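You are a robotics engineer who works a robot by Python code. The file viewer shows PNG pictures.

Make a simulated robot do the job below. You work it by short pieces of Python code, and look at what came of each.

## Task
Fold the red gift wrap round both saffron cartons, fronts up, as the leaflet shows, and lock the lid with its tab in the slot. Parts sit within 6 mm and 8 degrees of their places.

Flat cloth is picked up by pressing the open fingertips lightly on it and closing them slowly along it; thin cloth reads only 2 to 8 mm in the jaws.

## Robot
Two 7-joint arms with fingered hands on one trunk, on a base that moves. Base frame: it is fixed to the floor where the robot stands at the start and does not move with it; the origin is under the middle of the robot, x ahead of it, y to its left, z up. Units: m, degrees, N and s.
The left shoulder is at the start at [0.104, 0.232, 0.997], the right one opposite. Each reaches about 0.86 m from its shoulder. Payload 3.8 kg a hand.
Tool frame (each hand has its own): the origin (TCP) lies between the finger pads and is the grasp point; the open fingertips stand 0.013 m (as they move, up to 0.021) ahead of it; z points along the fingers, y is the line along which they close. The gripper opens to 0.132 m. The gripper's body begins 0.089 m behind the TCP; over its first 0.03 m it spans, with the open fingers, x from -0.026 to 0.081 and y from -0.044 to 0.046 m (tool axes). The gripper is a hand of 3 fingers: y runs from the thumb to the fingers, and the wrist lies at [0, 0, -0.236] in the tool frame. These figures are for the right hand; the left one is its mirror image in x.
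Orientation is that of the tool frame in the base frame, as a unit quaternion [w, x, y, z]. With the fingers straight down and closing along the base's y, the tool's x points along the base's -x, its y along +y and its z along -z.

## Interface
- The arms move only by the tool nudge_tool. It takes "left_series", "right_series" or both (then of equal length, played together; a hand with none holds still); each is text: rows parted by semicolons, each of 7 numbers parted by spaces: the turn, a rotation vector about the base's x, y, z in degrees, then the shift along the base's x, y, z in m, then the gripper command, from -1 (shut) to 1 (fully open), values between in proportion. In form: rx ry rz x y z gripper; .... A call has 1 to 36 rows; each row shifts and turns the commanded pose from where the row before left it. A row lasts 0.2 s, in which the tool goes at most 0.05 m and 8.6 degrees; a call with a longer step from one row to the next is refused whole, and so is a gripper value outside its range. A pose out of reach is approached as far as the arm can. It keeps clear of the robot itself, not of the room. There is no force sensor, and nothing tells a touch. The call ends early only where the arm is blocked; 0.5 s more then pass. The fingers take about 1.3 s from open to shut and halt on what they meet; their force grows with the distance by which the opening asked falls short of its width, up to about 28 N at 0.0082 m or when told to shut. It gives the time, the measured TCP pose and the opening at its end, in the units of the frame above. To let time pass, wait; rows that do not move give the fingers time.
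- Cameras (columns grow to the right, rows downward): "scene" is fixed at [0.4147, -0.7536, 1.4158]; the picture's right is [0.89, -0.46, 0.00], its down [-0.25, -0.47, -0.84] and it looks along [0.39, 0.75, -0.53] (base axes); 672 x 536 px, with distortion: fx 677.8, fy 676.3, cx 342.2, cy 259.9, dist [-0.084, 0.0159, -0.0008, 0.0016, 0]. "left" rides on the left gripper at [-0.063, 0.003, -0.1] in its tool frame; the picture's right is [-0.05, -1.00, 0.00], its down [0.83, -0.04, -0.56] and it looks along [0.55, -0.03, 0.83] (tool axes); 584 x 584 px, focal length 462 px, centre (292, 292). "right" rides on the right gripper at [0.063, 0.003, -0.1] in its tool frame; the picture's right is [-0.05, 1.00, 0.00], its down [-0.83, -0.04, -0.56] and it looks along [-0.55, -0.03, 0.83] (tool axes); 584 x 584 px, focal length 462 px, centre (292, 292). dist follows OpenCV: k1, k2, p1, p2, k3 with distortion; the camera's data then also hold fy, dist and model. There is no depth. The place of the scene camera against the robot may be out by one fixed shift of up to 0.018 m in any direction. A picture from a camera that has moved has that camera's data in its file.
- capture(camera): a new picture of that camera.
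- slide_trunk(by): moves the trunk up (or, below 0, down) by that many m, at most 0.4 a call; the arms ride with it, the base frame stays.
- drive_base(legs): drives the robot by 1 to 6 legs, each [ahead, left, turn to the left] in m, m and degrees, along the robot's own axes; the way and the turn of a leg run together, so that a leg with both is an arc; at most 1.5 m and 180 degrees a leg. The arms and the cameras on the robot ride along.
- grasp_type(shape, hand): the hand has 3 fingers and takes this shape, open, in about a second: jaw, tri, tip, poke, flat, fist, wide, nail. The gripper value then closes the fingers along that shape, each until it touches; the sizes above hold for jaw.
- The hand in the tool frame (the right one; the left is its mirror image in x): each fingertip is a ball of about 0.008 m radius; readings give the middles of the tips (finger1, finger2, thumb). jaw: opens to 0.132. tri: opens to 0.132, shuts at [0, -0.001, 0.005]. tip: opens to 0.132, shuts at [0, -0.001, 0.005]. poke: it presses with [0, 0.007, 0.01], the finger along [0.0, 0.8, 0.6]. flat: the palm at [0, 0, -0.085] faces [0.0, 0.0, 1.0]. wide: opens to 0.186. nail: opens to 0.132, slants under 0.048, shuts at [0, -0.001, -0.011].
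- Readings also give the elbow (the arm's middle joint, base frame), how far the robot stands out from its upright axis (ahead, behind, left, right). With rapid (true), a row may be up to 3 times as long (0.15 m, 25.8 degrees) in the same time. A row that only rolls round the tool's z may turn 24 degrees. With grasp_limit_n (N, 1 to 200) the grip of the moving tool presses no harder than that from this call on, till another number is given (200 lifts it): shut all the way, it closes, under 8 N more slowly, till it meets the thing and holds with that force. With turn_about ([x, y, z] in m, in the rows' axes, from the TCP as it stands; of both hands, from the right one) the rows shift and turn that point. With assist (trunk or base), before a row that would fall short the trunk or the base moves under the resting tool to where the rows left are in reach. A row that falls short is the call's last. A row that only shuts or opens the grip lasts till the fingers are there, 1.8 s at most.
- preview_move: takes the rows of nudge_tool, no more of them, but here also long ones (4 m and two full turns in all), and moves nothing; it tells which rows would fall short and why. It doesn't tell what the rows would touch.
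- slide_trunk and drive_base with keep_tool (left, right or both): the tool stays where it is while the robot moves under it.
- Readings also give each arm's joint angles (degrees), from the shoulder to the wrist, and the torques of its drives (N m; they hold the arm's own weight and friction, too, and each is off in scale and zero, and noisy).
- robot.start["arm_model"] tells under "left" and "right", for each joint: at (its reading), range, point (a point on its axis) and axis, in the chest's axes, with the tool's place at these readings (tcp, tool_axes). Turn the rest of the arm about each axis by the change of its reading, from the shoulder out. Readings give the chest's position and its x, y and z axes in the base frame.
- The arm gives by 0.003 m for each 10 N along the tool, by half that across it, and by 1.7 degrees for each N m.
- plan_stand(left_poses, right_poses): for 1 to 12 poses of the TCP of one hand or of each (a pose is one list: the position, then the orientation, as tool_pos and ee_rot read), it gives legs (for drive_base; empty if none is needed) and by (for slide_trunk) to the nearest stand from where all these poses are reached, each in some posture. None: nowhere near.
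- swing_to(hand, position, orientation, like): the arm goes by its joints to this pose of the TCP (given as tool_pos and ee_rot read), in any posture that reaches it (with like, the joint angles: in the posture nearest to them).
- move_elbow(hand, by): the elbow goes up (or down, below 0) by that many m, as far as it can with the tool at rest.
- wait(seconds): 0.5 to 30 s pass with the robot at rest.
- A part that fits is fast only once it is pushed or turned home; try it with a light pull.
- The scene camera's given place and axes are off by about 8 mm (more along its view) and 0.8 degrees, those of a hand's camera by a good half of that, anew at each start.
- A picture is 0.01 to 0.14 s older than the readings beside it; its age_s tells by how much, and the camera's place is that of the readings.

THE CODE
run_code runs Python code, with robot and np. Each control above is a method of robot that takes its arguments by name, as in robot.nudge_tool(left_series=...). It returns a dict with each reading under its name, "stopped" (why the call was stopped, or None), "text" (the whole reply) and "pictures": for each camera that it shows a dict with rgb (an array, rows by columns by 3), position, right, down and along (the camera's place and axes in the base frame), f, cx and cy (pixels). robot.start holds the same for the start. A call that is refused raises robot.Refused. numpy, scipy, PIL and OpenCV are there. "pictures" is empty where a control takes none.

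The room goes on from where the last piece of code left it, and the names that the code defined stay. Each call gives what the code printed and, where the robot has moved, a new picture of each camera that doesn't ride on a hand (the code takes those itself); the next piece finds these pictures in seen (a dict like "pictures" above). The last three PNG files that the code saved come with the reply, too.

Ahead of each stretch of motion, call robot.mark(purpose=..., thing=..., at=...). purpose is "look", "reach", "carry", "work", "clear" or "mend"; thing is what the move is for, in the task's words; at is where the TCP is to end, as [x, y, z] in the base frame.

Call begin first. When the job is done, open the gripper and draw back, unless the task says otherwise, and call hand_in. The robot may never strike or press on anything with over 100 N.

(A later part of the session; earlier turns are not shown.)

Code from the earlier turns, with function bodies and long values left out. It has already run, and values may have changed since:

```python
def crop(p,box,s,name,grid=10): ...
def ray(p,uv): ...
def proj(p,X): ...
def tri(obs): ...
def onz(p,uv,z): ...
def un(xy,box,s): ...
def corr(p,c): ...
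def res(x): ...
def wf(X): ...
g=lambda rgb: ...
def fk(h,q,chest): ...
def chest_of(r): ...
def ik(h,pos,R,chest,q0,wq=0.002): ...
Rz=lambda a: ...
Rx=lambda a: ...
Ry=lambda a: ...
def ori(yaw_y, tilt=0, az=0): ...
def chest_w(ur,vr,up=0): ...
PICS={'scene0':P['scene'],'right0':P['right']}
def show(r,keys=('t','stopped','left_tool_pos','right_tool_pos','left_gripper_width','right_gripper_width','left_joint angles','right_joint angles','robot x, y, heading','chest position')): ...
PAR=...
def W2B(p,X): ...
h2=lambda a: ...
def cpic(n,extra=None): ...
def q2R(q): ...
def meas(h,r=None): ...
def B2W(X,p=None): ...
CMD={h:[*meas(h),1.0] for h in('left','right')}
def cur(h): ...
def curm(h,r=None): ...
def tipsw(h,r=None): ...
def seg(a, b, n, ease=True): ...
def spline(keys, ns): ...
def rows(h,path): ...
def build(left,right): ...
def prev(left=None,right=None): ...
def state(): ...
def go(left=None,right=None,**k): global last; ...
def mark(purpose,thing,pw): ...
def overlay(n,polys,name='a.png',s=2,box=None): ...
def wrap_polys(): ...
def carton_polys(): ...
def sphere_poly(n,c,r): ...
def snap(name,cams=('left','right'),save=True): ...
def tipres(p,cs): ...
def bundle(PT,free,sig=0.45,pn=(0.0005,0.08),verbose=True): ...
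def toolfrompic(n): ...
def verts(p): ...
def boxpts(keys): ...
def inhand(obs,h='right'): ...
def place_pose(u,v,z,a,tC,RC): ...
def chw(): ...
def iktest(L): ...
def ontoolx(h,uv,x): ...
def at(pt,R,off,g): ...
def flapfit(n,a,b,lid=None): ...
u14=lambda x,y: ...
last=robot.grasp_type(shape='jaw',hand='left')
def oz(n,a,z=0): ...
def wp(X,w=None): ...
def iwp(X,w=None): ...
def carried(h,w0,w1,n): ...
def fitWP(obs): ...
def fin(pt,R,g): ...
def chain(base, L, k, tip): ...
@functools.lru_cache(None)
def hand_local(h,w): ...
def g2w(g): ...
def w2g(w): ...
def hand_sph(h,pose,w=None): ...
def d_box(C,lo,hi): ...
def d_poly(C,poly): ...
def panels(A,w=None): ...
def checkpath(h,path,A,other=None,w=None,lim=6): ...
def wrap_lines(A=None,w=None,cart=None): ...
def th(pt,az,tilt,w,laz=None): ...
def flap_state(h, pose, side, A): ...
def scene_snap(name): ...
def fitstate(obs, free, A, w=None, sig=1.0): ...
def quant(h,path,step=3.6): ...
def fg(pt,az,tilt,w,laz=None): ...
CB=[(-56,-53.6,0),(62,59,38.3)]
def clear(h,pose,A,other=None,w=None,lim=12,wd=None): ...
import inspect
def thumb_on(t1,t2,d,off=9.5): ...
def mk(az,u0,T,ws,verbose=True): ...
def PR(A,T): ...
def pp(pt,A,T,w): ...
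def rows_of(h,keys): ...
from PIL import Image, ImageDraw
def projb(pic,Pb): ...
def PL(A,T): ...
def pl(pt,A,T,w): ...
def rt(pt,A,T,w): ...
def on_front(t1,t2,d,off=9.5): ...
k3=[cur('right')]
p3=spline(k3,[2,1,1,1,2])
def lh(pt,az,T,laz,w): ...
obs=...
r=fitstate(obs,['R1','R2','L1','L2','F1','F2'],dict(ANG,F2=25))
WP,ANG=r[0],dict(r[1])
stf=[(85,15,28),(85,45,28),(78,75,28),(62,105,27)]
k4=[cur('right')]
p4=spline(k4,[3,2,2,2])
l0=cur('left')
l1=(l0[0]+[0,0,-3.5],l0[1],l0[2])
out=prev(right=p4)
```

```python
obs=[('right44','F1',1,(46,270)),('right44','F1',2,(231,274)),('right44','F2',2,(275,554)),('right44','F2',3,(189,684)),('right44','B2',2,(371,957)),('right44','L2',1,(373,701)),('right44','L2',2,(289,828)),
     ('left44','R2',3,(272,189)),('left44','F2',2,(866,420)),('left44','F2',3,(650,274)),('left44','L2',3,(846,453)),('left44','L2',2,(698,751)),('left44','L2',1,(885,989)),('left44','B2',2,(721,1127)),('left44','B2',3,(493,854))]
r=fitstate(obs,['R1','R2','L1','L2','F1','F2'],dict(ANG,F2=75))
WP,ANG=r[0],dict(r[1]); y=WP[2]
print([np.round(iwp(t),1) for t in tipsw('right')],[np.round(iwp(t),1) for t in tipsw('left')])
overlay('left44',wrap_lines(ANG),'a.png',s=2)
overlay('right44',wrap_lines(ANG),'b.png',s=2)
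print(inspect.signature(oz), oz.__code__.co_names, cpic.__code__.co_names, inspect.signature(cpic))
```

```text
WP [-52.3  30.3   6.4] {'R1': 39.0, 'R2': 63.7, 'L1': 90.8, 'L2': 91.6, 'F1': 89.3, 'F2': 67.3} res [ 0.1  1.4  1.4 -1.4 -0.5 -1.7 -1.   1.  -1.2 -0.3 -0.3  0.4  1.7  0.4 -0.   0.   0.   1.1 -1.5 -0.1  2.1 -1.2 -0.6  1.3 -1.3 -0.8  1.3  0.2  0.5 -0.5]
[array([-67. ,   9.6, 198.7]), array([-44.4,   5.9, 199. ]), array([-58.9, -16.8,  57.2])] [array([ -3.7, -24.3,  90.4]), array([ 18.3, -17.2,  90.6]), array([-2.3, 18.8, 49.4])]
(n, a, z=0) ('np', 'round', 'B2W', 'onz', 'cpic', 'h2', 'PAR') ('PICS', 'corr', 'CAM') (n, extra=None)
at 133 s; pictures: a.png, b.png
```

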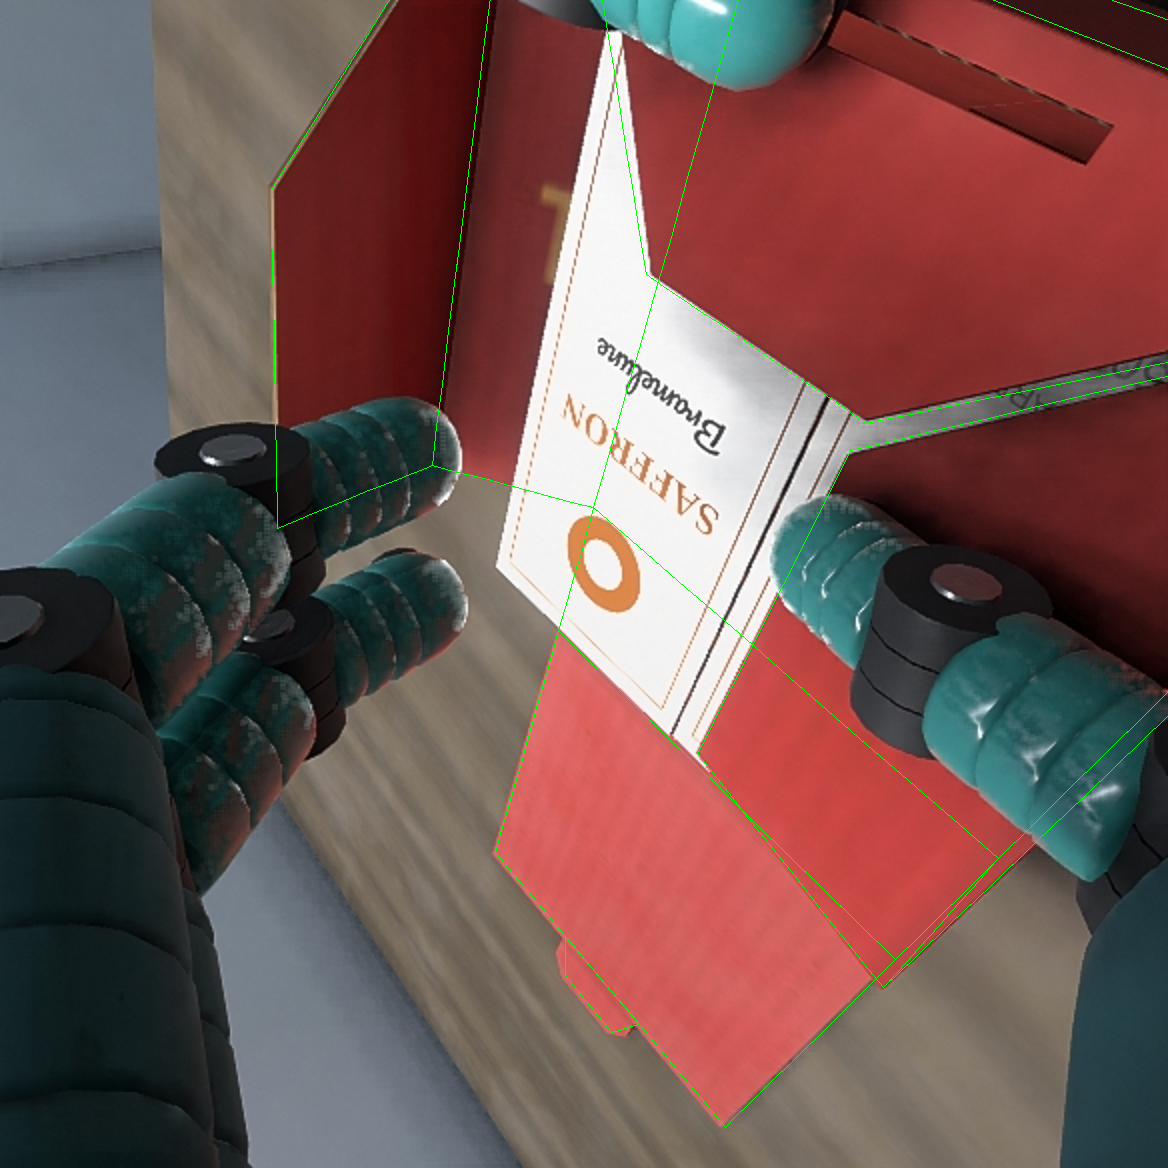

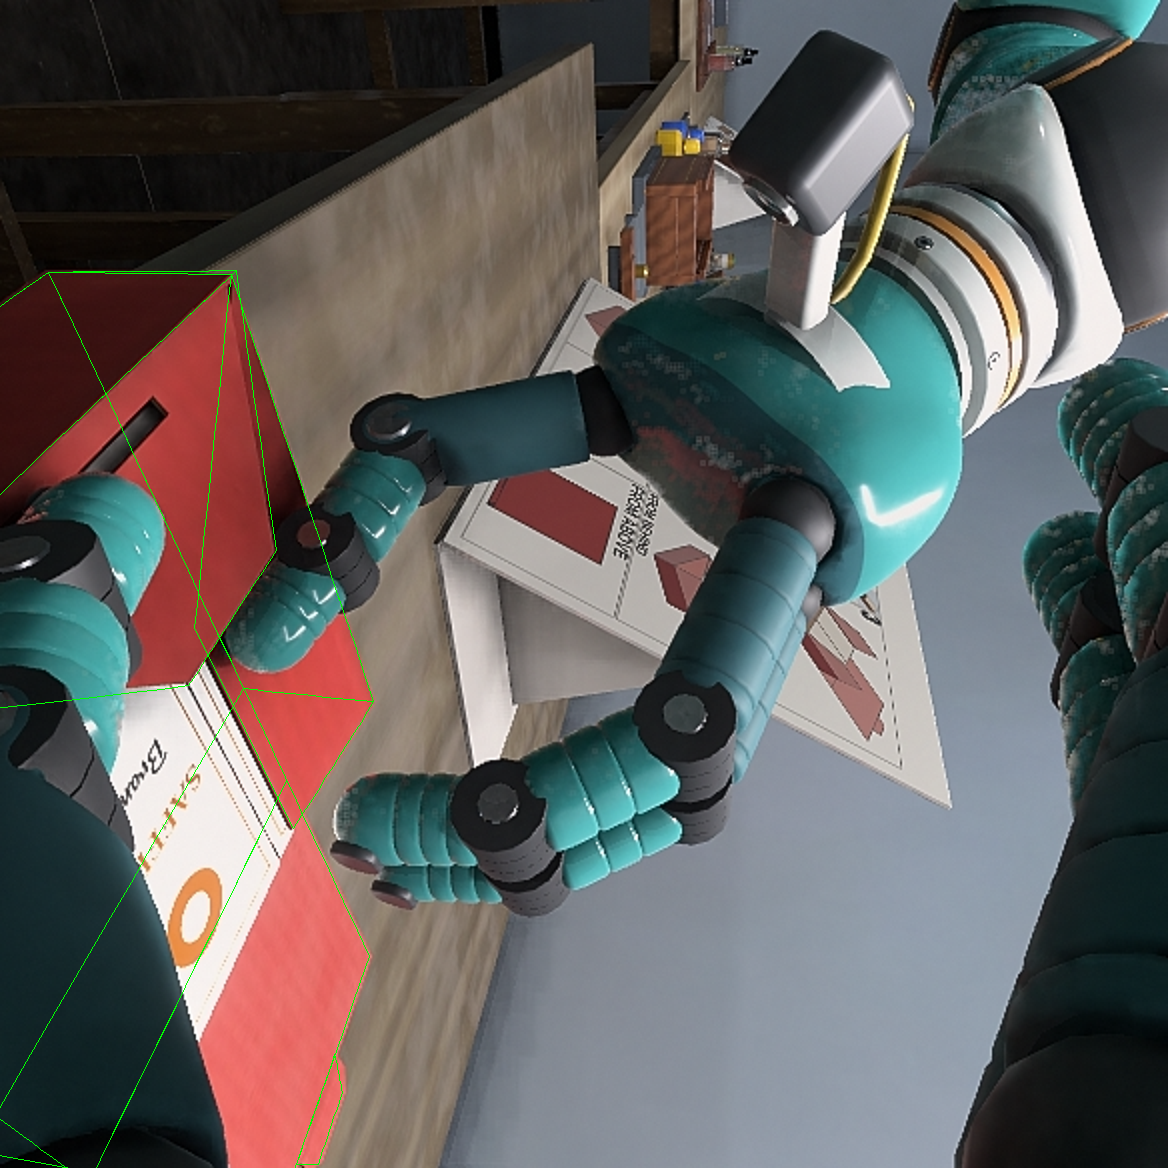

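```python
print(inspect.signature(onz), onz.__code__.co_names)
pic=cpic('left44'); print(pic.keys())
def rayw(n,px2):
    pic=cpic(n); p=h2(px2) if False else (np.array(px2)-0.5)/2
    d=np.array(pic['along'])+np.array(pic['right'])*(p[0]-pic['cx'])/pic['f']+np.array(pic['down'])*(p[1]-pic['cy'])/pic['f']
    o=np.array(B2W(PAR,np.array(pic['position']))).ravel(); o2=np.array(B2W(PAR,np.array(pic['position'])+d*0.1)).ravel()
    return o,(o2-o)/np.linalg.norm(o2-o)
print(h2((100,200)))
def on_panel(n,px2,P,off=0):
    o,d=rayw(n,px2); P=np.array(P); e1=P[1]-P[0]; e1/=np.linalg.norm(e1); m=(P[2]+P[3])/2-(P[0]+P[1])/2; m/=np.linalg.norm(m); nn=np.cross(e1,m)
    c=(P[0]+P[1])/2+off*nn; t=(c-o)@nn/(d@nn); X=o+t*d
    return np.array([(X-c)@e1,(X-c)@m])
P=panels(ANG)
for n,pts in (('left44',[(1113,126),(1087,164),(847,11),(828,50),(866,420),(650,274)]),('right44',[(151,398),(167,412),(275,554),(189,684),(231,274)])):
    for p_ in pts: print(n,p_,np.round(on_panel(n,p_,P['F2']),1))
for p_ in [(497,568),(672,734),(612,35)]: print('carton',np.round(iwp(oz('left44',p_,38.3)),1))
print(CB)
```

```text
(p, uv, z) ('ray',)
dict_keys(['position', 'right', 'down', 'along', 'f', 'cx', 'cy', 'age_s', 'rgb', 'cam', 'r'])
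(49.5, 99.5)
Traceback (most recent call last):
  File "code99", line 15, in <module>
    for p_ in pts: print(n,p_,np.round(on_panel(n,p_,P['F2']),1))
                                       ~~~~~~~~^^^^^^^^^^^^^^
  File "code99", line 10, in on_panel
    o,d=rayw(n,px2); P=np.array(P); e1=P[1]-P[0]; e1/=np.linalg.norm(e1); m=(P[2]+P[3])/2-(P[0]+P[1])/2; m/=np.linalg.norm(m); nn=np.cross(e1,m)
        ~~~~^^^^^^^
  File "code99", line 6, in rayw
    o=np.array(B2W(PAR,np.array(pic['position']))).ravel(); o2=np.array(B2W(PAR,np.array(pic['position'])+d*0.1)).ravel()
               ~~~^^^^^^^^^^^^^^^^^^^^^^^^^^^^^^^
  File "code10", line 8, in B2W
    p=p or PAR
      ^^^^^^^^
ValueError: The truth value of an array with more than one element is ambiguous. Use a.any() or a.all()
at 133 s; pictures: none, as the robot has not moved
```

```python
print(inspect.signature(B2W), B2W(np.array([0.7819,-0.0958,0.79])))
def rayw(n,px2):
    pic=cpic(n); p=np.array(h2(px2))
    d=np.array(pic['along'])+np.array(pic['right'])*(p[0]-pic['cx'])/pic['f']+np.array(pic['down'])*(p[1]-pic['cy'])/pic['f']
    o=np.array(B2W(np.array(pic['position']))).ravel(); o2=np.array(B2W(np.array(pic['position'])+d*0.1)).ravel()
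    return o,(o2-o)/np.linalg.norm(o2-o)
for n,pts in (('left44',[(1113,126),(1087,164),(847,11),(828,50),(866,420),(650,274)]),('right44',[(151,398),(167,412),(275,554),(189,684),(231,274)])):
    for p_ in pts: print(n,p_,np.round(on_panel(n,p_,P['F2']),1))
for p_ in [(497,568),(672,734),(612,35)]: print('carton',np.round(iwp(oz('left44',p_,38.3)),1))
print(CB)
# tab outline from earlier close pictures
for n in ('right5','right6','right7','right8'):
    pass
im=Image.fromarray(PICS['right0']['rgb']).crop((410,465,490,510)).resize((960,540),Image.BICUBIC); im.save('a.png')
im=Image.fromarray(PICS['left44']['rgb']).crop((255,450,345,535)).resize((900,850),Image.BICUBIC); im.save('b.png')
```

```text
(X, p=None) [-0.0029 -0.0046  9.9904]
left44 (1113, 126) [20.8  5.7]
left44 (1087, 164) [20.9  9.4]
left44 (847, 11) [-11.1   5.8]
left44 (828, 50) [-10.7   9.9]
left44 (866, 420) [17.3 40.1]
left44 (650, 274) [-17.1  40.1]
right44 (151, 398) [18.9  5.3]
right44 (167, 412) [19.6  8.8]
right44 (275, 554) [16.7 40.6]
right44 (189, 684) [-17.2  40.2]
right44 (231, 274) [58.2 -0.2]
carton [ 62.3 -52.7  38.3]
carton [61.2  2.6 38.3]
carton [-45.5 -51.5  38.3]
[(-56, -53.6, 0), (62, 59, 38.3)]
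at 133 s; pictures: a.png, b.png
```

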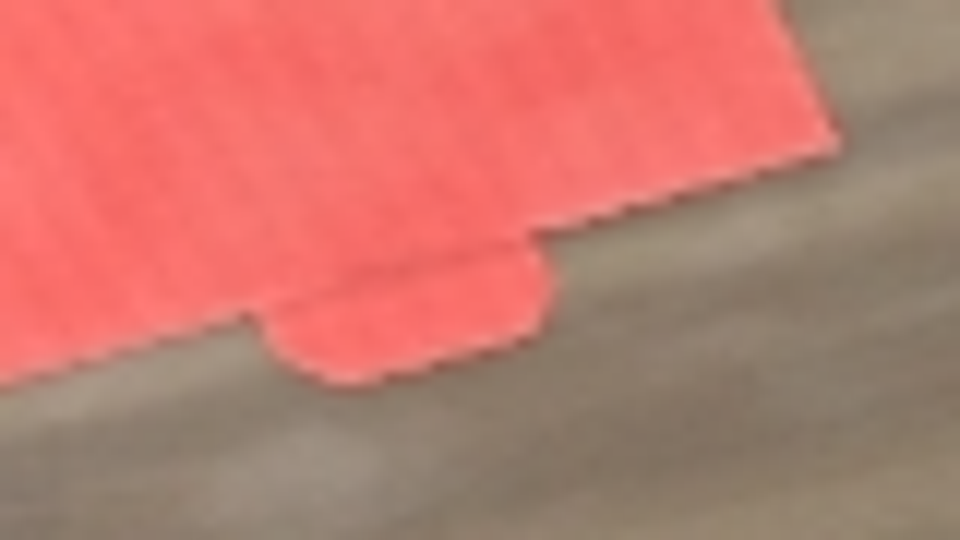

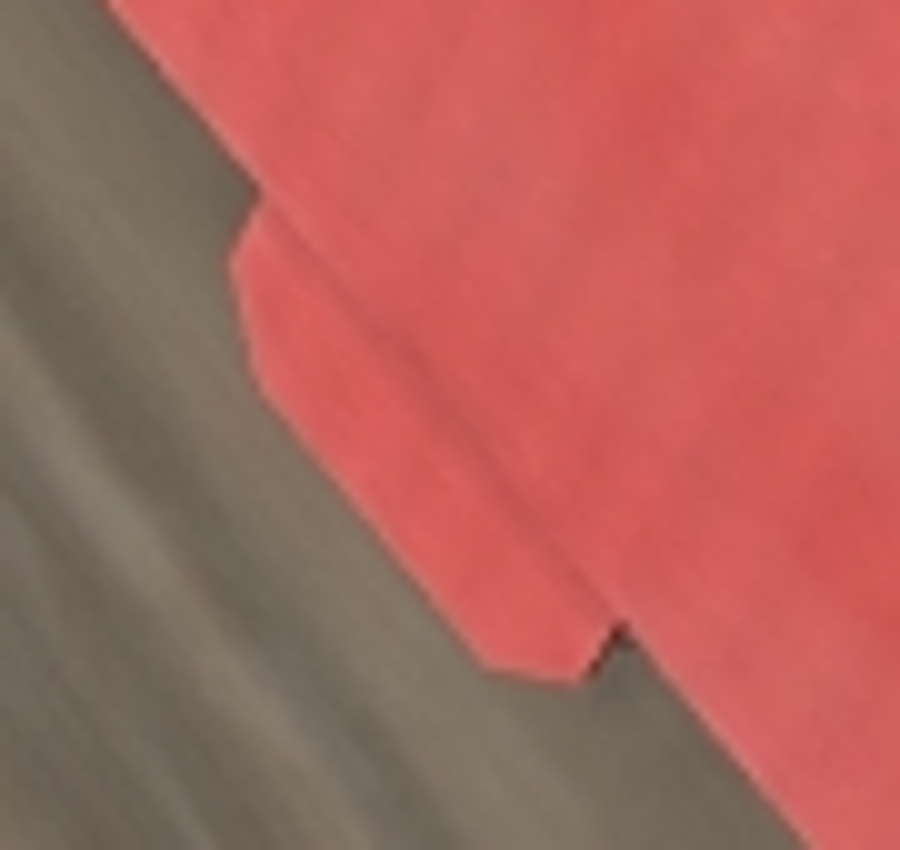

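```python
def two(thumb,fing,lean):
    """left/right hand pose from thumb tip and finger-middle tip (wrap coords); lean = tilt of z toward +u"""
    a=np.array(thumb,float); b=np.array(fing,float); D=np.linalg.norm(b-a); Y=(b-a)/D
    z0=np.array([np.sin(np.radians(lean)),0,-np.cos(np.radians(lean))]); Z=z0-Y*(z0@Y); Z/=np.linalg.norm(Z); X=np.cross(Y,Z)
    c,s=np.cos(np.radians(WP[2])),np.sin(np.radians(WP[2])); Rz=np.array([[c,-s,0],[s,c,0],[0,0,1]])
    R=Rz@np.c_[X,Y,Z]; w_=min(D-17,131.9)
    return (wp((a+b)/2-4.5*Z-0.0*Y),R,w2g(w_))
AS=dict(ANG,R1=92,R2=63,L1=90,L2=38,F1=38,F2=44)
for lean in (10,20,30):
    ks=[cur('left'),two([0,38,56],[15,-45,92],lean*0.5),two([6,58,59],[12,-68,76],lean*0.8),two([10,72,48],[11,-75,50],lean),two([10,73,28],[10,-75,28],lean)]
    print(lean,clear('left',ks[-1],AS,lim=20))
    out=prev(left=spline(ks,[3,2,2,2])+[two([5,28,50],[5,-28,50],40)])
```

```text
10 {'table': (17.6, 'finger'), 'cartons': (4.4, 'thumb'), 'L1': (1.7, 'thumb'), 'L2': (1.7, 'thumb'), 'R1': (6.0, 'finger'), 'R2': (6.0, 'finger')}
left 10 rows, max step [ 0.022 30.   ]
left hand would fall short: row 9, 10 (row 9: the arm would meet the other arm; short by 0.005 m and 0.0 degrees; another posture of the arm reaches the last pose; with assist the robot looks for a place from which the rows are in reach)
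left fingertips at the last pose, as now bent (base frame): [[0.734, -0.117, 0.823], [0.749, -0.107, 0.839], [0.711, -0.063, 0.832]]
20 {'table': (15.6, 'finger'), 'cartons': (4.2, 'thumb'), 'base': (18.8, 'finger'), 'L1': (1.5, 'thumb'), 'L2': (1.5, 'thumb'), 'R1': (5.1, 'finger'), 'R2': (5.1, 'finger')}
left 10 rows, max step [ 0.022 20.   ]
left hand would fall short: row 8, 9, 10 (row 8: the arm would meet the other arm; short by 0.006 m and 0.0 degrees; another posture of the arm reaches the last pose; with assist the robot looks for a place from which the rows are in reach)
left fingertips at the last pose, as now bent (base frame): [[0.734, -0.117, 0.823], [0.75, -0.107, 0.839], [0.711, -0.063, 0.832]]
30 {'table': (13.8, 'finger'), 'cartons': (3.8, 'thumb'), 'base': (17.2, 'finger'), 'L1': (0.8, 'thumb'), 'L2': (0.8, 'thumb'), 'R1': (3.7, 'finger'), 'R2': (3.7, 'finger'), 'F2': (9.7, 'cam')}
left 10 rows, max step [ 0.022 10.   ]
left hand would fall short: row 7, 8, 9, 10 (row 7: the arm would meet the other arm; short by 0.005 m and 2.0 degrees; another posture of the arm reaches the last pose; with assist the robot looks for a place from which the rows are in reach)
left fingertips at the last pose, as now bent (base frame): [[0.734, -0.117, 0.823], [0.749, -0.107, 0.839], [0.711, -0.063, 0.832]]
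at 133 s; pictures: scene
```

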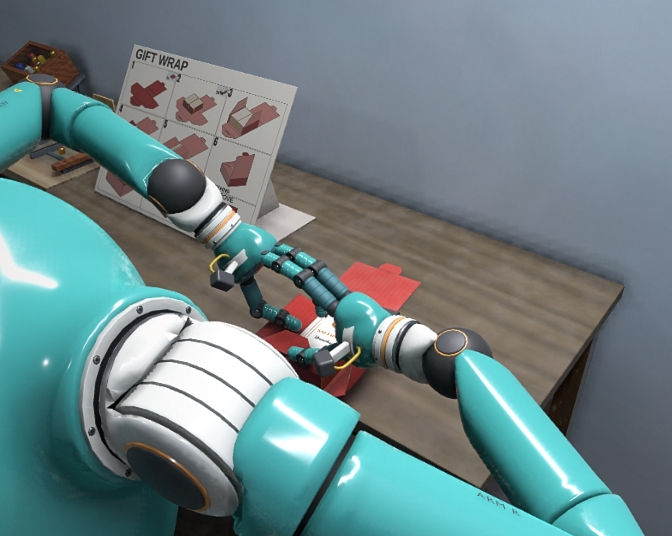

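```python
k5=[cur('right'),rt([-49,-18,55],80,80,130),rt([-42,-18,50],78,80,130)]
k6=[k5[-1],rt([-58,-40,62],78,82,130),rt([-70,-88,60],79,84,130),rt([-52,-121,30],82,86,130),rt([-29,-112,18],84,87,130),rt([-28,-88,24],84,87,130),rt([-28,-68,30],84,87,130)]
print('press',clear('right',k5[-1],dict(ANG,F2=95),other=cur('left'),lim=12))
p5=spline(k5,[2,2]); p6=spline(k6,[2,2,3,2,2,2])
for i,p_ in enumerate(p6): print(i,clear('right',p_,dict(ANG,F1=38,F2=44),other=cur('left'),lim=8))
lean=15
ks=[cur('left'),two([0,38,56],[15,-45,92],lean*0.5),two([6,58,59],[12,-68,76],lean*0.8),two([10,72,48],[11,-75,50],lean),two([10,73,28],[10,-75,28],lean)]
ps=spline(ks,[3,2,2,2])
for p_ in ps: print(clear('left',p_,dict(AS,L2=90),other=p6[-1],lim=10))
pre=[k5[-1],k6[2],k6[3],k6[-1]]
out=prev(left=[cur('left')]*4+ps+[two([5,28,50],[5,-28,50],40)],right=pre+[k6[-1]]*len(ps)+[rt([120,-90,15],88,75,130)])
```

```text
press {'cartons': (3.4, 'thumb'), 'F2': (-0.3, 'thumb')}
0 {}
1 {}
2 {}
3 {}
4 {}
5 {}
6 {}
7 {}
8 {}
9 {'R1': (1.3, 'thumb'), 'R2': (1.3, 'thumb')}
10 {'R1': (-7.8, 'thumb'), 'R2': (-7.5, 'thumb')}
11 {'R1': (-5.6, 'thumb'), 'R2': (-8.7, 'thumb')}
12 {'cartons': (6.1, 'thumb'), 'R1': (-1.0, 'thumb'), 'R2': (-7.2, 'thumb')}
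{'cartons': (3.4, 'thumb'), 'L2': (-1.0, 'thumb')}
{'cartons': (6.6, 'thumb'), 'L2': (2.2, 'thumb')}
{'cartons': (9.5, 'thumb'), 'L2': (5.0, 'thumb')}
{'L2': (6.4, 'thumb')}
{'L1': (8.4, 'thumb'), 'L2': (8.3, 'thumb')}
{'L1': (5.6, 'thumb'), 'L2': (5.6, 'thumb'), 'other': (8.0, 'palm')}
{'cartons': (8.8, 'thumb'), 'L1': (5.2, 'thumb'), 'L2': (5.2, 'thumb'), 'R1': (7.9, 'finger'), 'R2': (7.9, 'finger'), 'other': (3.8, 'palm')}
{'cartons': (6.3, 'thumb'), 'L1': (3.7, 'thumb'), 'L2': (3.7, 'thumb'), 'R1': (7.1, 'finger'), 'R2': (7.2, 'finger'), 'other': (4.2, 'palm')}
{'cartons': (4.4, 'thumb'), 'L1': (1.7, 'thumb'), 'L2': (1.7, 'thumb'), 'R1': (5.8, 'finger'), 'R2': (5.8, 'finger'), 'other': (7.2, 'palm')}
left 14 rows, max step [ 0.022 25.   ]
right 14 rows, max step [ 0.15  12.647]
every row is in reach
left fingertips at the last pose, as now bent (base frame): [[0.734, -0.117, 0.823], [0.749, -0.107, 0.839], [0.71, -0.063, 0.832]]
right fingertips at the last pose, as now bent (base frame): [[0.841, -0.075, 0.936], [0.863, -0.064, 0.937], [0.87, -0.101, 0.798]]
at 133 s; pictures: scene
```

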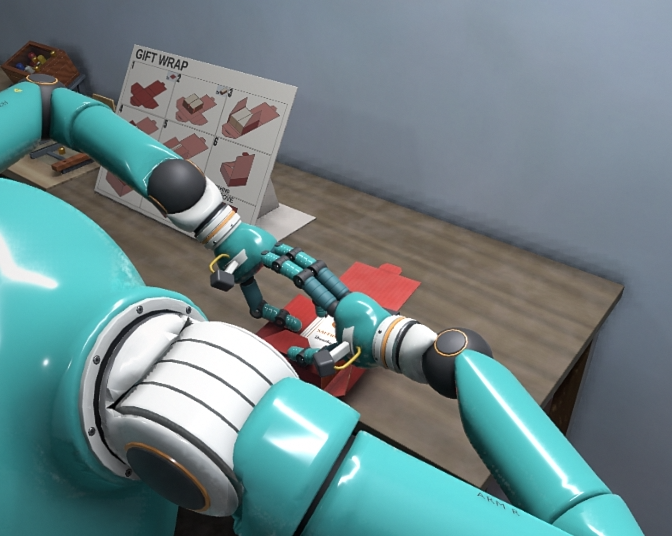

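```python
k6=[k5[-1],rt([-60,-38,63],78,82,130),rt([-70,-88,60],79,84,130),rt([-52,-121,30],82,86,130),rt([-29,-112,19],84,87,130),rt([-28,-88,25],84,90,130),rt([-28,-68.5,31],84,93,130)]
p6=spline(k6,[2,2,3,2,2,2])
print(clear('left',ps[-3],AS,other=p6[-1],lim=25),clear('right',p6[-1],AS,lim=15))
out=prev(right=p5+p6)
if 'every row' in out['text']:
    mark('work','front flap 2 of the gift wrap',k5[-1][0])
    go(right=p5)
    snap('45',save=False)
    mark('work','right side flap 1 of the gift wrap',k6[-1][0])
    go(right=p6)
    snap('46')
    print([np.round(iwp(t),1) for t in tipsw('right')],[np.round(iwp(t),1) for t in tipsw('left')])
```

```text
{'cartons': (8.8, 'thumb'), 'L1': (5.2, 'thumb'), 'L2': (5.2, 'thumb'), 'R1': (7.9, 'finger'), 'R2': (7.9, 'finger'), 'other': (15.0, 'finger')} {'cartons': (6.6, 'thumb'), 'R1': (0.6, 'thumb'), 'R2': (6.1, 'thumb')}
right 17 rows, max step [0.027 1.5  ]
every row is in reach
right fingertips at the last pose, as now bent (base frame): [[0.726, -0.173, 0.958], [0.748, -0.164, 0.958], [0.733, -0.161, 0.815]]
right 4 rows, max step [0.007 1.   ]
t 134.3
left meas [-51.3  32.5  73.8] err [0.9 0.8 4.5] rot err [-0.2 -0.1  0.3] w 0.0422 q [96.7, 60.7, -77.6, 134.2, -129.1, 43.8, -140.4] elbow [-107.  486.  279.]
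right meas [-90.5  16.7 124.5] err [0.7 0.2 0.6] rot err [-0.2  0.1  0.2] w 0.1313 q [38.2, 71.6, -28.5, 131.2, 131.1, -28.6, -68.8] elbow [-292. -453.  174.]
right 13 rows, max step [0.027 1.5  ]
t 137.4
left meas [-51.3  32.5  73.9] err [0.9 0.8 4.6] rot err [-0.  -0.1  0.1] w 0.042 q [96.6, 60.7, -77.6, 134.2, -129.1, 43.8, -140.4] elbow [-107.  486.  279.]
right meas [-71.  -48.  104.9] err [ 1.4  0.8 -0.1] rot err [-0.2  0.   0.4] w 0.1312 q [26.8, 54.5, -11.3, 111.0, 142.4, -59.9, -87.0] elbow [-338. -420.   91.]
[array([-38.3, -72.1, 178.4]), array([-15.5, -74.8, 178.6]), array([-26.8, -67.6,  29.7])] [array([ -3.7, -24.4,  90.9]), array([ 18.4, -17.4,  91. ]), array([-2.5, 19.7, 49.7])]
at 137 s; pictures: scene, left.png, right.png
```

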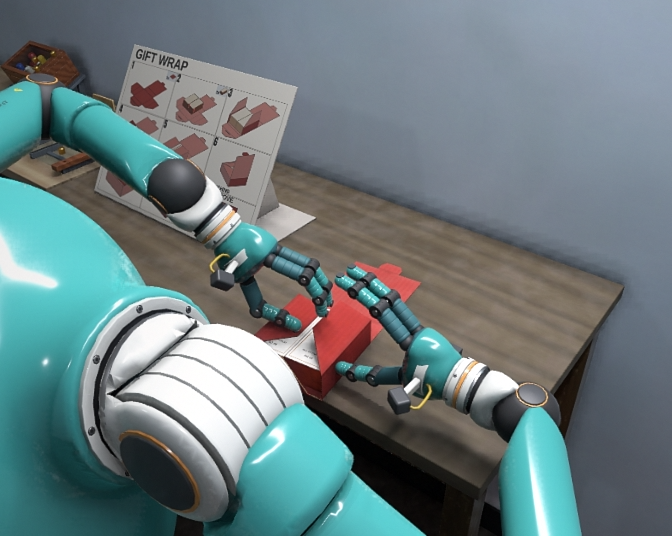

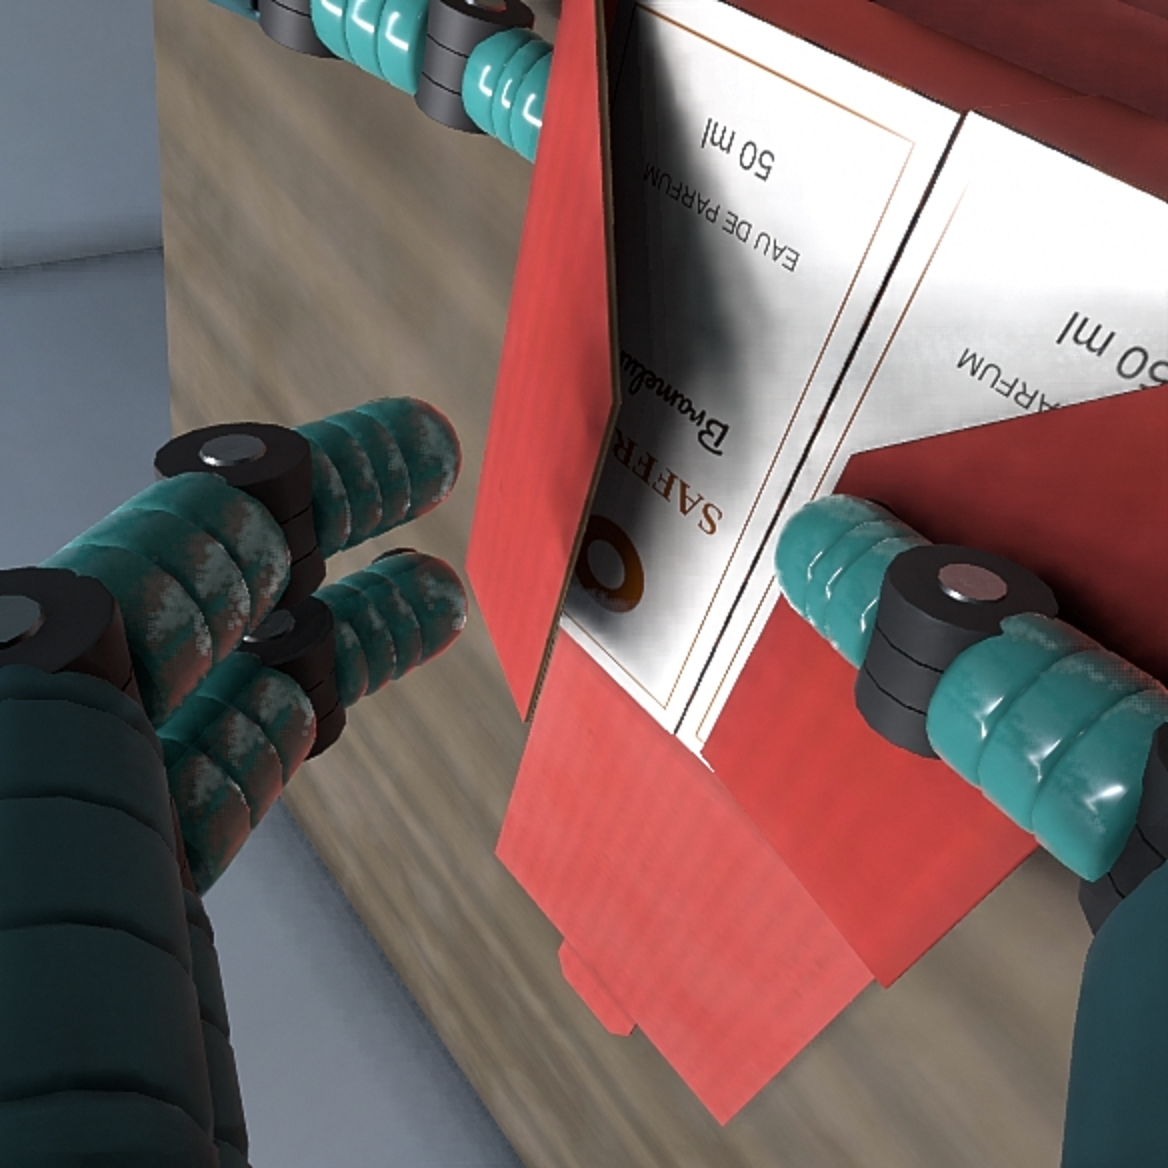

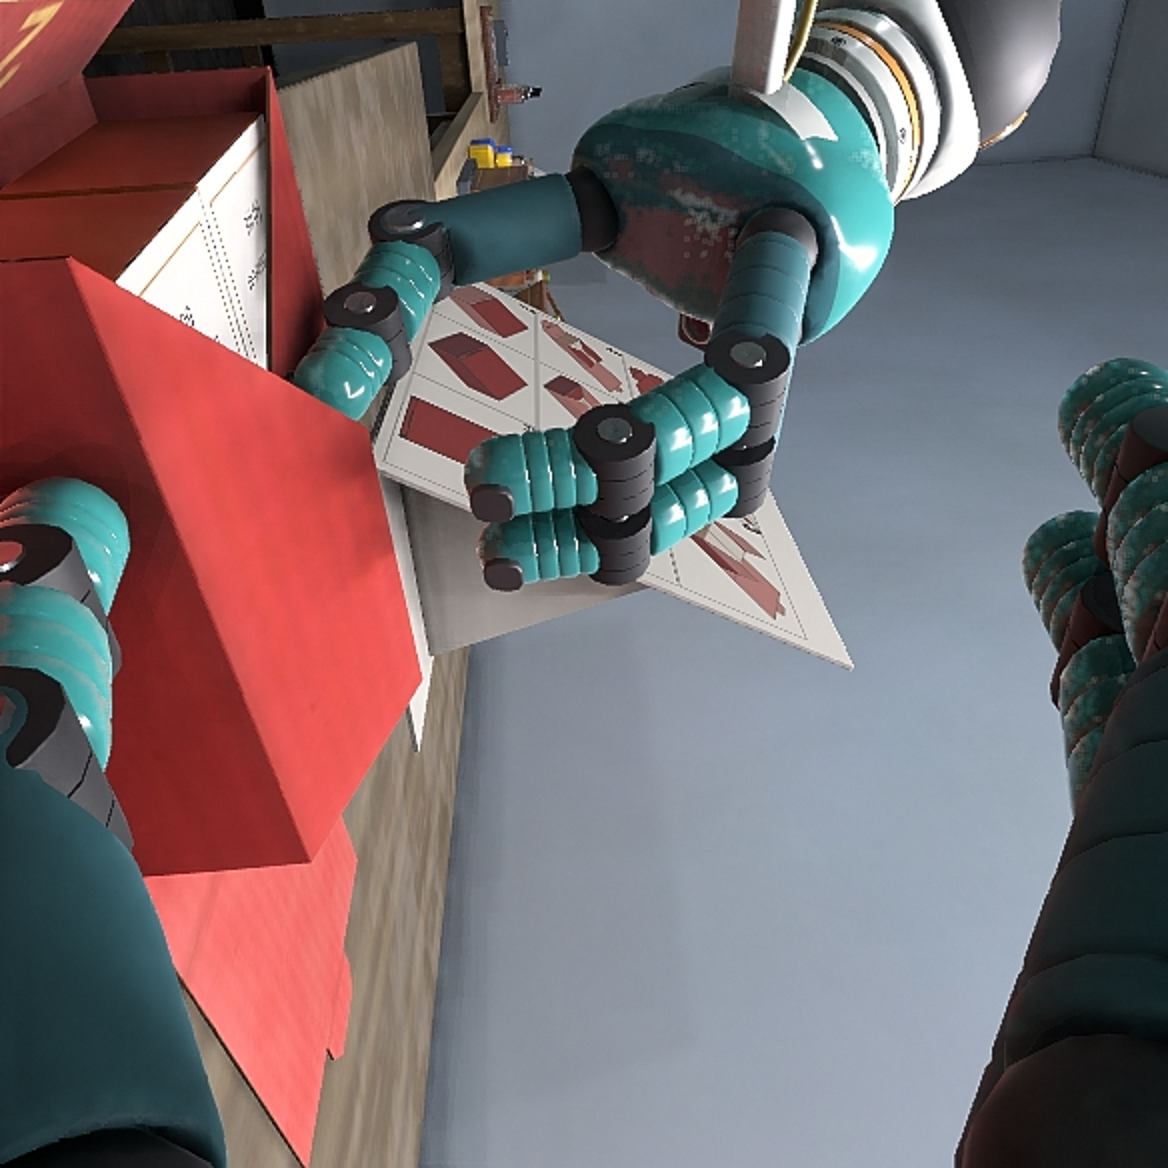

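```python
obs=[('right46','R2',0,(70,258)),('right46','R2',3,(369,428)),('right46','R2',2,(421,683)),('right46','R2',1,(311,863)),('right46','L1',3,(271,68)),('right46','F1',1,(82,72)),('right46','B2',2,(356,860)),
     ('left46','R2',3,(617,403)),('left46','R2',2,(527,722)),('left46','L2',3,(850,455)),('left46','L2',2,(702,752)),('left46','L2',1,(886,989)),('left46','B2',2,(723,1126)),('left46','B2',3,(497,853))]
r=fitstate(obs,['R1','R2','L1','L2'],dict(ANG,R1=90,F1=38,F2=44))
WP,ANG=r[0],dict(r[1]); y=WP[2]
o,d=rayw('right46',(133,0)); o=iwp(o); d=iwp(iwp.__call__(np.zeros(3))*0+wp(o)+d)-o
t=(60.2-o[1])/d[1]; X=o+t*d; print(X,np.degrees(np.arctan2(X[2],-(X[0]+65.7))))
for p_ in [(965,110),(497,568)][:1]: print('carton front',np.round(iwp(oz('left46',p_,38.3)),1))
```

```text
WP [-50.9  29.3   6.5] {'R1': 91.9, 'R2': 63.0, 'L1': 90.1, 'L2': 92.6} res [ 0.1 -0.2 -1.3  0.5  0.4 -0.9  0.5 -0.   0.1 -1.5  0.1  1.8 -0.7  0.2 -0.7 -0.1  0.   0.5  1.1 -0.2 -0.7  1.2 -1.  -0.8  1.4 -0.2 -0.1 -0.2]
[-79.0007  60.2     17.1874] 52.264967639631635
carton front [-56.7   4.   38.3]
at 137 s; pictures: none, as the robot has not moved
```

```python
lean=14
ks=[cur('left'),two([0,37,54],[16,-45,92],lean*0.4),two([6,57,57],[13,-68,77],lean*0.8),two([11,72,47],[12,-75,51],lean),two([12,74,27],[12,-73,27],lean)]
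ps=quant('left',spline(ks,[3,2,2,2]))
AS=dict(ANG,L2=40,F1=48,F2=48)
for p_ in ps[3:]: print(clear('left',p_,AS,other=cur('right'),lim=10))
out=prev(left=ps)
if 'every row' in out['text']:
    mark('reach','side walls of the gift wrap',ks[-1][0])
    go(left=ps)
    snap('47')
    print([np.round(iwp(t),1) for t in tipsw('right')],[np.round(iwp(t),1) for t in tipsw('left')])
```

```text
{'cartons': (8.9, 'thumb'), 'L1': (9.4, 'thumb'), 'L2': (-7.7, 'thumb')}
{'L1': (6.4, 'thumb'), 'L2': (-0.7, 'thumb')}
{'cartons': (8.5, 'thumb'), 'L1': (4.0, 'thumb'), 'L2': (3.3, 'thumb')}
{'cartons': (8.3, 'thumb'), 'L1': (4.9, 'thumb'), 'L2': (4.9, 'thumb'), 'R1': (8.2, 'finger'), 'R2': (8.2, 'finger')}
{'cartons': (6.5, 'thumb'), 'L1': (4.1, 'thumb'), 'L2': (4.1, 'thumb'), 'R1': (5.7, 'finger'), 'R2': (5.8, 'finger')}
{'cartons': (5.2, 'thumb'), 'L1': (2.6, 'thumb'), 'L2': (2.6, 'thumb'), 'R1': (4.0, 'finger'), 'R2': (4.0, 'finger')}
left 9 rows, max step [0.012 8.683]
every row is in reach
left fingertips at the last pose, as now bent (base frame): [[0.739, -0.114, 0.804], [0.758, -0.102, 0.811], [0.717, -0.058, 0.809]]
left 9 rows, max step [0.012 8.683]
Traceback (most recent call last):
  File "code105", line 9, in <module>
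    go(left=ps)
    ~~^^^^^^^^^
  File "code10", line 55, in go
    kw,end=build(left,right);r=robot.nudge_tool(**kw,**k);last=r
                               ~~~~~~~~~~~~~~~~^^^^^^^^^^
Refused: row 4 steps farther than a row can; nothing moved
at 137 s; pictures: scene
```

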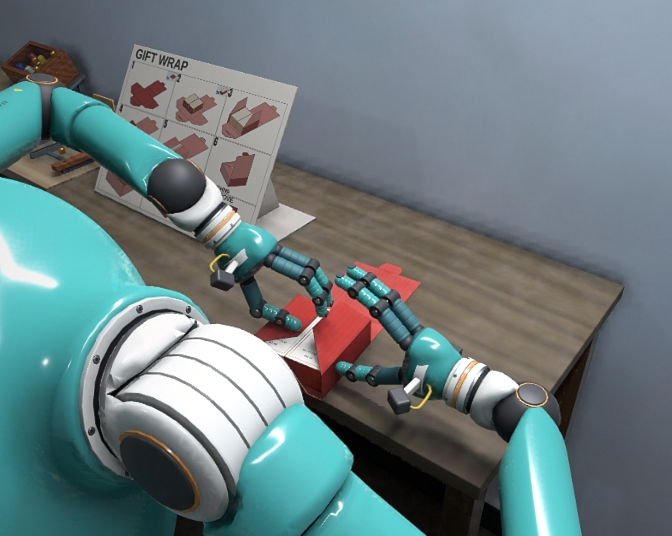

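```python
ps=quant('left',spline(ks,[4,3,3,2]))
mark('reach','side walls of the gift wrap',ks[-1][0])
go(left=ps)
snap('47')
print([np.round(iwp(t),1) for t in tipsw('right')],[np.round(iwp(t),1) for t in tipsw('left')])
```

```text
left 12 rows, max step [0.012 5.789]
t 140.3
left meas [-39.3  32.   36.6] err [0.8 1.  5.2] rot err [ 1.3 -0.3  0.4] w 0.1316 q [120.9, 31.3, -90.3, 110.6, -101.1, 80.8, -155.6] elbow [-52. 304. 347.]
right meas [-71.1 -47.7 104.8] err [ 1.2  1.1 -0.2] rot err [-0.1  0.2  0.4] w 0.1295 q [26.8, 54.5, -11.3, 110.9, 142.4, -59.9, -87.0] elbow [-335. -418.   90.]
[array([-39.7, -70.7, 178.3]), array([-16.9, -73.3, 178.4]), array([-28. , -66.3,  30.8])] [array([  2. , -71.7,  26.1]), array([ 25.7, -71.6,  33.2]), array([11. , 83.6, 38.1])]
at 140 s; pictures: scene, left.png, right.png
```

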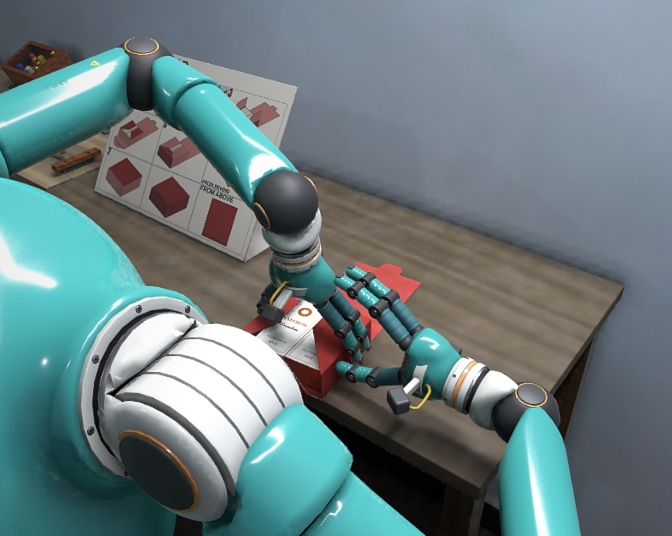

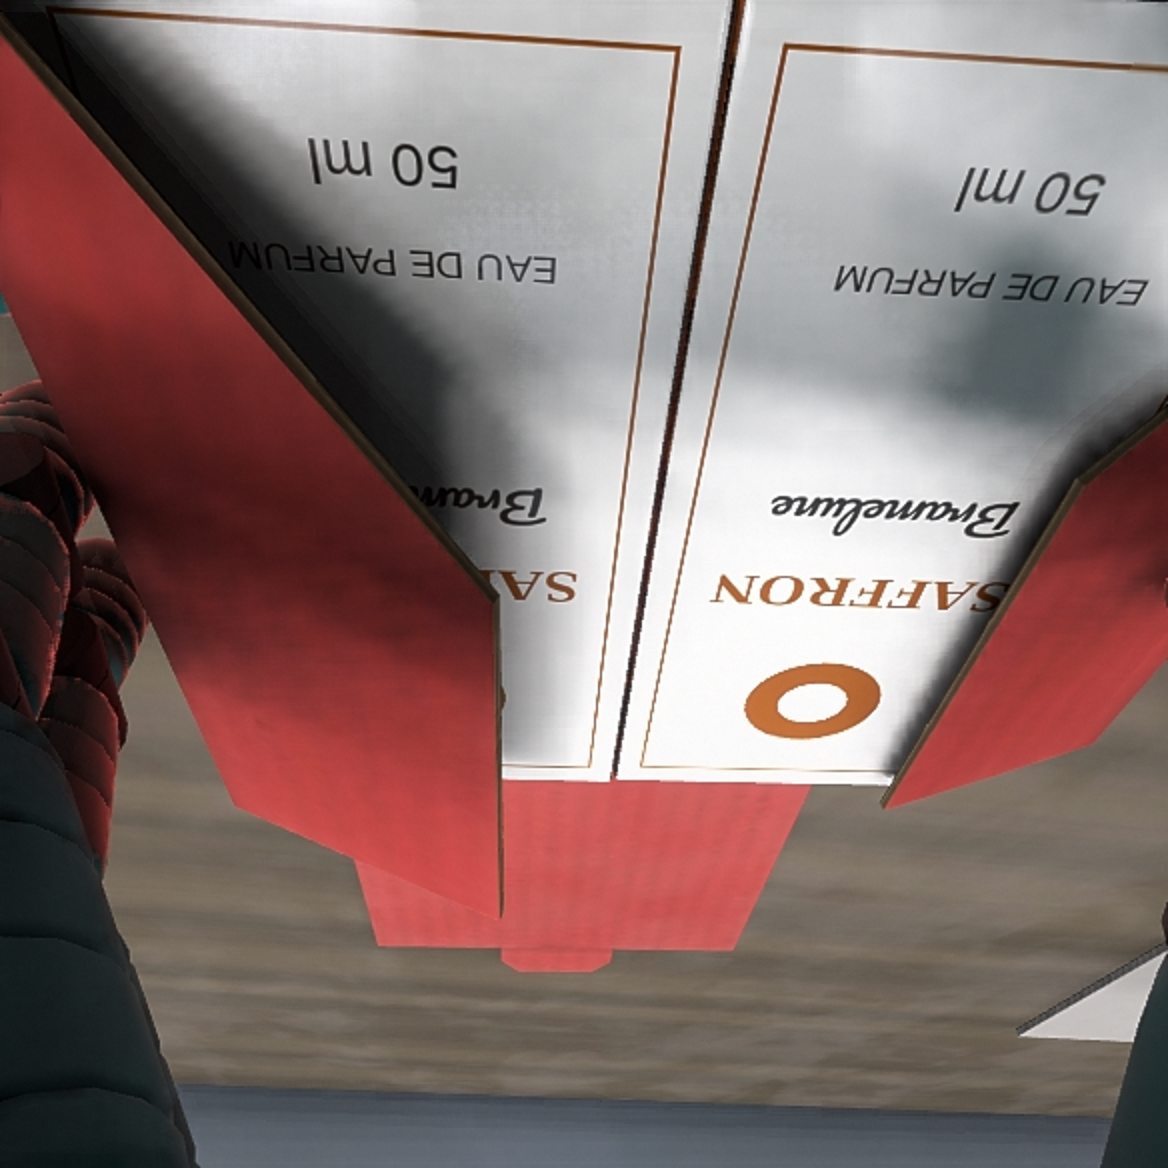

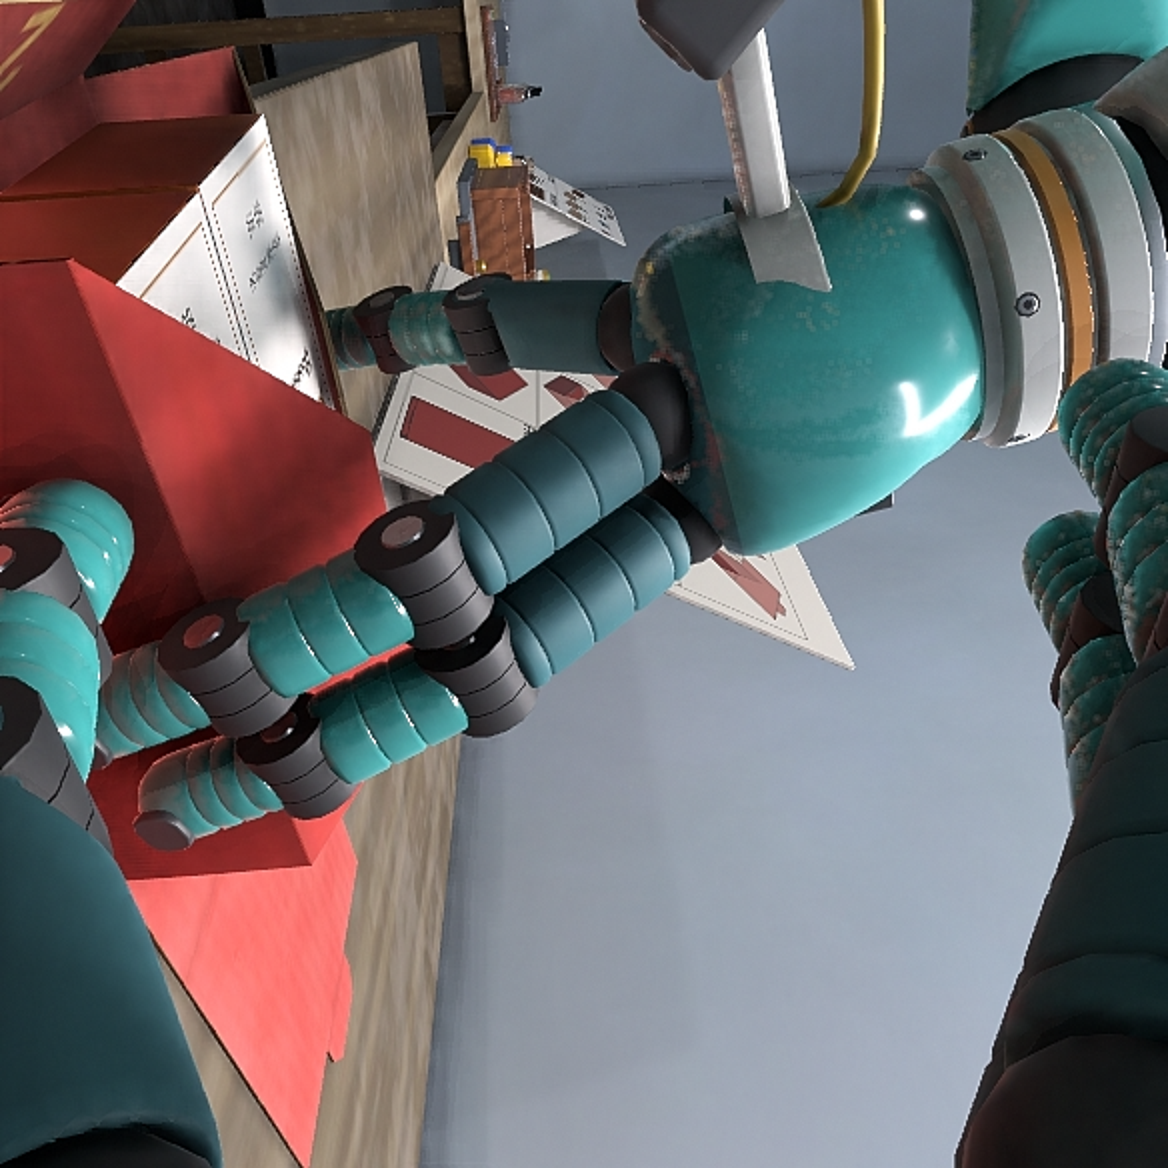

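```python
obs=[('right47','R2',0,(72,260)),('right47','R2',3,(369,430)),('right47','R2',1,(311,865)),('right47','L1',3,(234,47)),('right47','B2',2,(356,860)),
     ('left47','R2',3,(497,602)),('left47','R2',2,(500,918)),('left47','R2',1,(235,804)),('left47','L2',3,(1078,481)),('left47','L2',2,(884,806)),('left47','L2',1,(1096,743)),('left47','B2',2,(734,950)),('left47','B2',3,(378,945))]
r=fitstate(obs,['R1','R2','L1','L2'],dict(ANG,L1=45,L2=120,F1=45,F2=44))
WP,ANG=r[0],dict(r[1]); y=WP[2]
print(np.round([iwp(p) for p in panels(ANG)['L2']],1))
print([np.round(iwp(t),1) for t in tipsw('left')], last['left_fingertips'], last['left_joint torques'])
for p_ in [(613,779),(738,0)]: print('carton seam',np.round(iwp(oz('left47',p_,38.3)),1))
```

```text
WP [-50.2  30.8   6.2] {'R1': 90.9, 'R2': 63.8, 'L1': 37.8, 'L2': 121.4} res [ 0.   0.1 -1.   0.5  0.6 -0.7  0.6 -0.5 -0.5  0.7 -1.1 -0.3  0.4  0.2  1.3  1.9  1.6 -0.8 -0.8 -0.7 -1.9  1.3 -0.2 -0.8  0.3 -0.6]
[[-65.7  93.6  25.9]
 [ 65.7  93.6  25.9]
 [ 57.7  47.1  43.6]
 [-13.8  47.1  43.6]]
[array([  1.5, -73.2,  26.1]), array([ 25.2, -73. ,  33.2]), array([ 9.8, 82.2, 38.1])] [[-0.0122, 0.0733, 0.006], [0.0125, 0.0732, 0.0051], [-0.0002, -0.0822, 0.0002]] [17.5, 1.74, 4.5, -1.18, -0.67, -1.6, 0.11]
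carton seam [59.7  3.  38.3]
carton seam [-55.3   3.   38.3]
at 140 s; pictures: none, as the robot has not moved
```

```python
l0=cur('left'); l1=(l0[0]+[0,0,22],l0[1],l0[2])
mark('mend','left side flap 1 of the gift wrap',l1[0])
go(left=seg(l0,l1,2))
print(type(CMD),CMD['left'])
last=robot.grasp_type(shape='wide',hand='left')
print(last['left_gripper_width'],last['left_fingertips'],last['stopped'])
state(); snap('48')
print([np.round(iwp(t),1) for t in tipsw('left')])
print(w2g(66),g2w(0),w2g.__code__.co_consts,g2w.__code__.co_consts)
```

```text
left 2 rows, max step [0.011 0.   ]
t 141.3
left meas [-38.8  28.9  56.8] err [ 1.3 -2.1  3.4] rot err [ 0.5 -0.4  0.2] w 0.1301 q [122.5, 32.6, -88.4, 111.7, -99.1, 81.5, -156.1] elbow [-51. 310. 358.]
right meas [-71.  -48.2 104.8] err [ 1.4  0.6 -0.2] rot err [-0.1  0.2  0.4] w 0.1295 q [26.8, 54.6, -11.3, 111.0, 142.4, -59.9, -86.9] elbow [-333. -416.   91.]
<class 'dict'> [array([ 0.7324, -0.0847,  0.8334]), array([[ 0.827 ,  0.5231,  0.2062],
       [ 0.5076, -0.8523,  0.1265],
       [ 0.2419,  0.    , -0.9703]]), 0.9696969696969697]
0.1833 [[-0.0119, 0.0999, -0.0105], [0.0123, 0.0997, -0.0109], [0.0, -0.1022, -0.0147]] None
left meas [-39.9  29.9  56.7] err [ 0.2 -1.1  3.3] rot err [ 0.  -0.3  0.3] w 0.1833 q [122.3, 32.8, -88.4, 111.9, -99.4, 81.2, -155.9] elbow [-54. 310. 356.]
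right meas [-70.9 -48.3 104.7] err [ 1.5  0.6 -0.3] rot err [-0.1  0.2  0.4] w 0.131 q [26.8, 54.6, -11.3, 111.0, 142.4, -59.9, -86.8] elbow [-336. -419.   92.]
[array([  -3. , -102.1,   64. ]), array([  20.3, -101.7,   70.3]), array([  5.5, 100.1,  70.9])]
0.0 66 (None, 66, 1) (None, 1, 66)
at 142 s; pictures: scene, left.png, right.png
```

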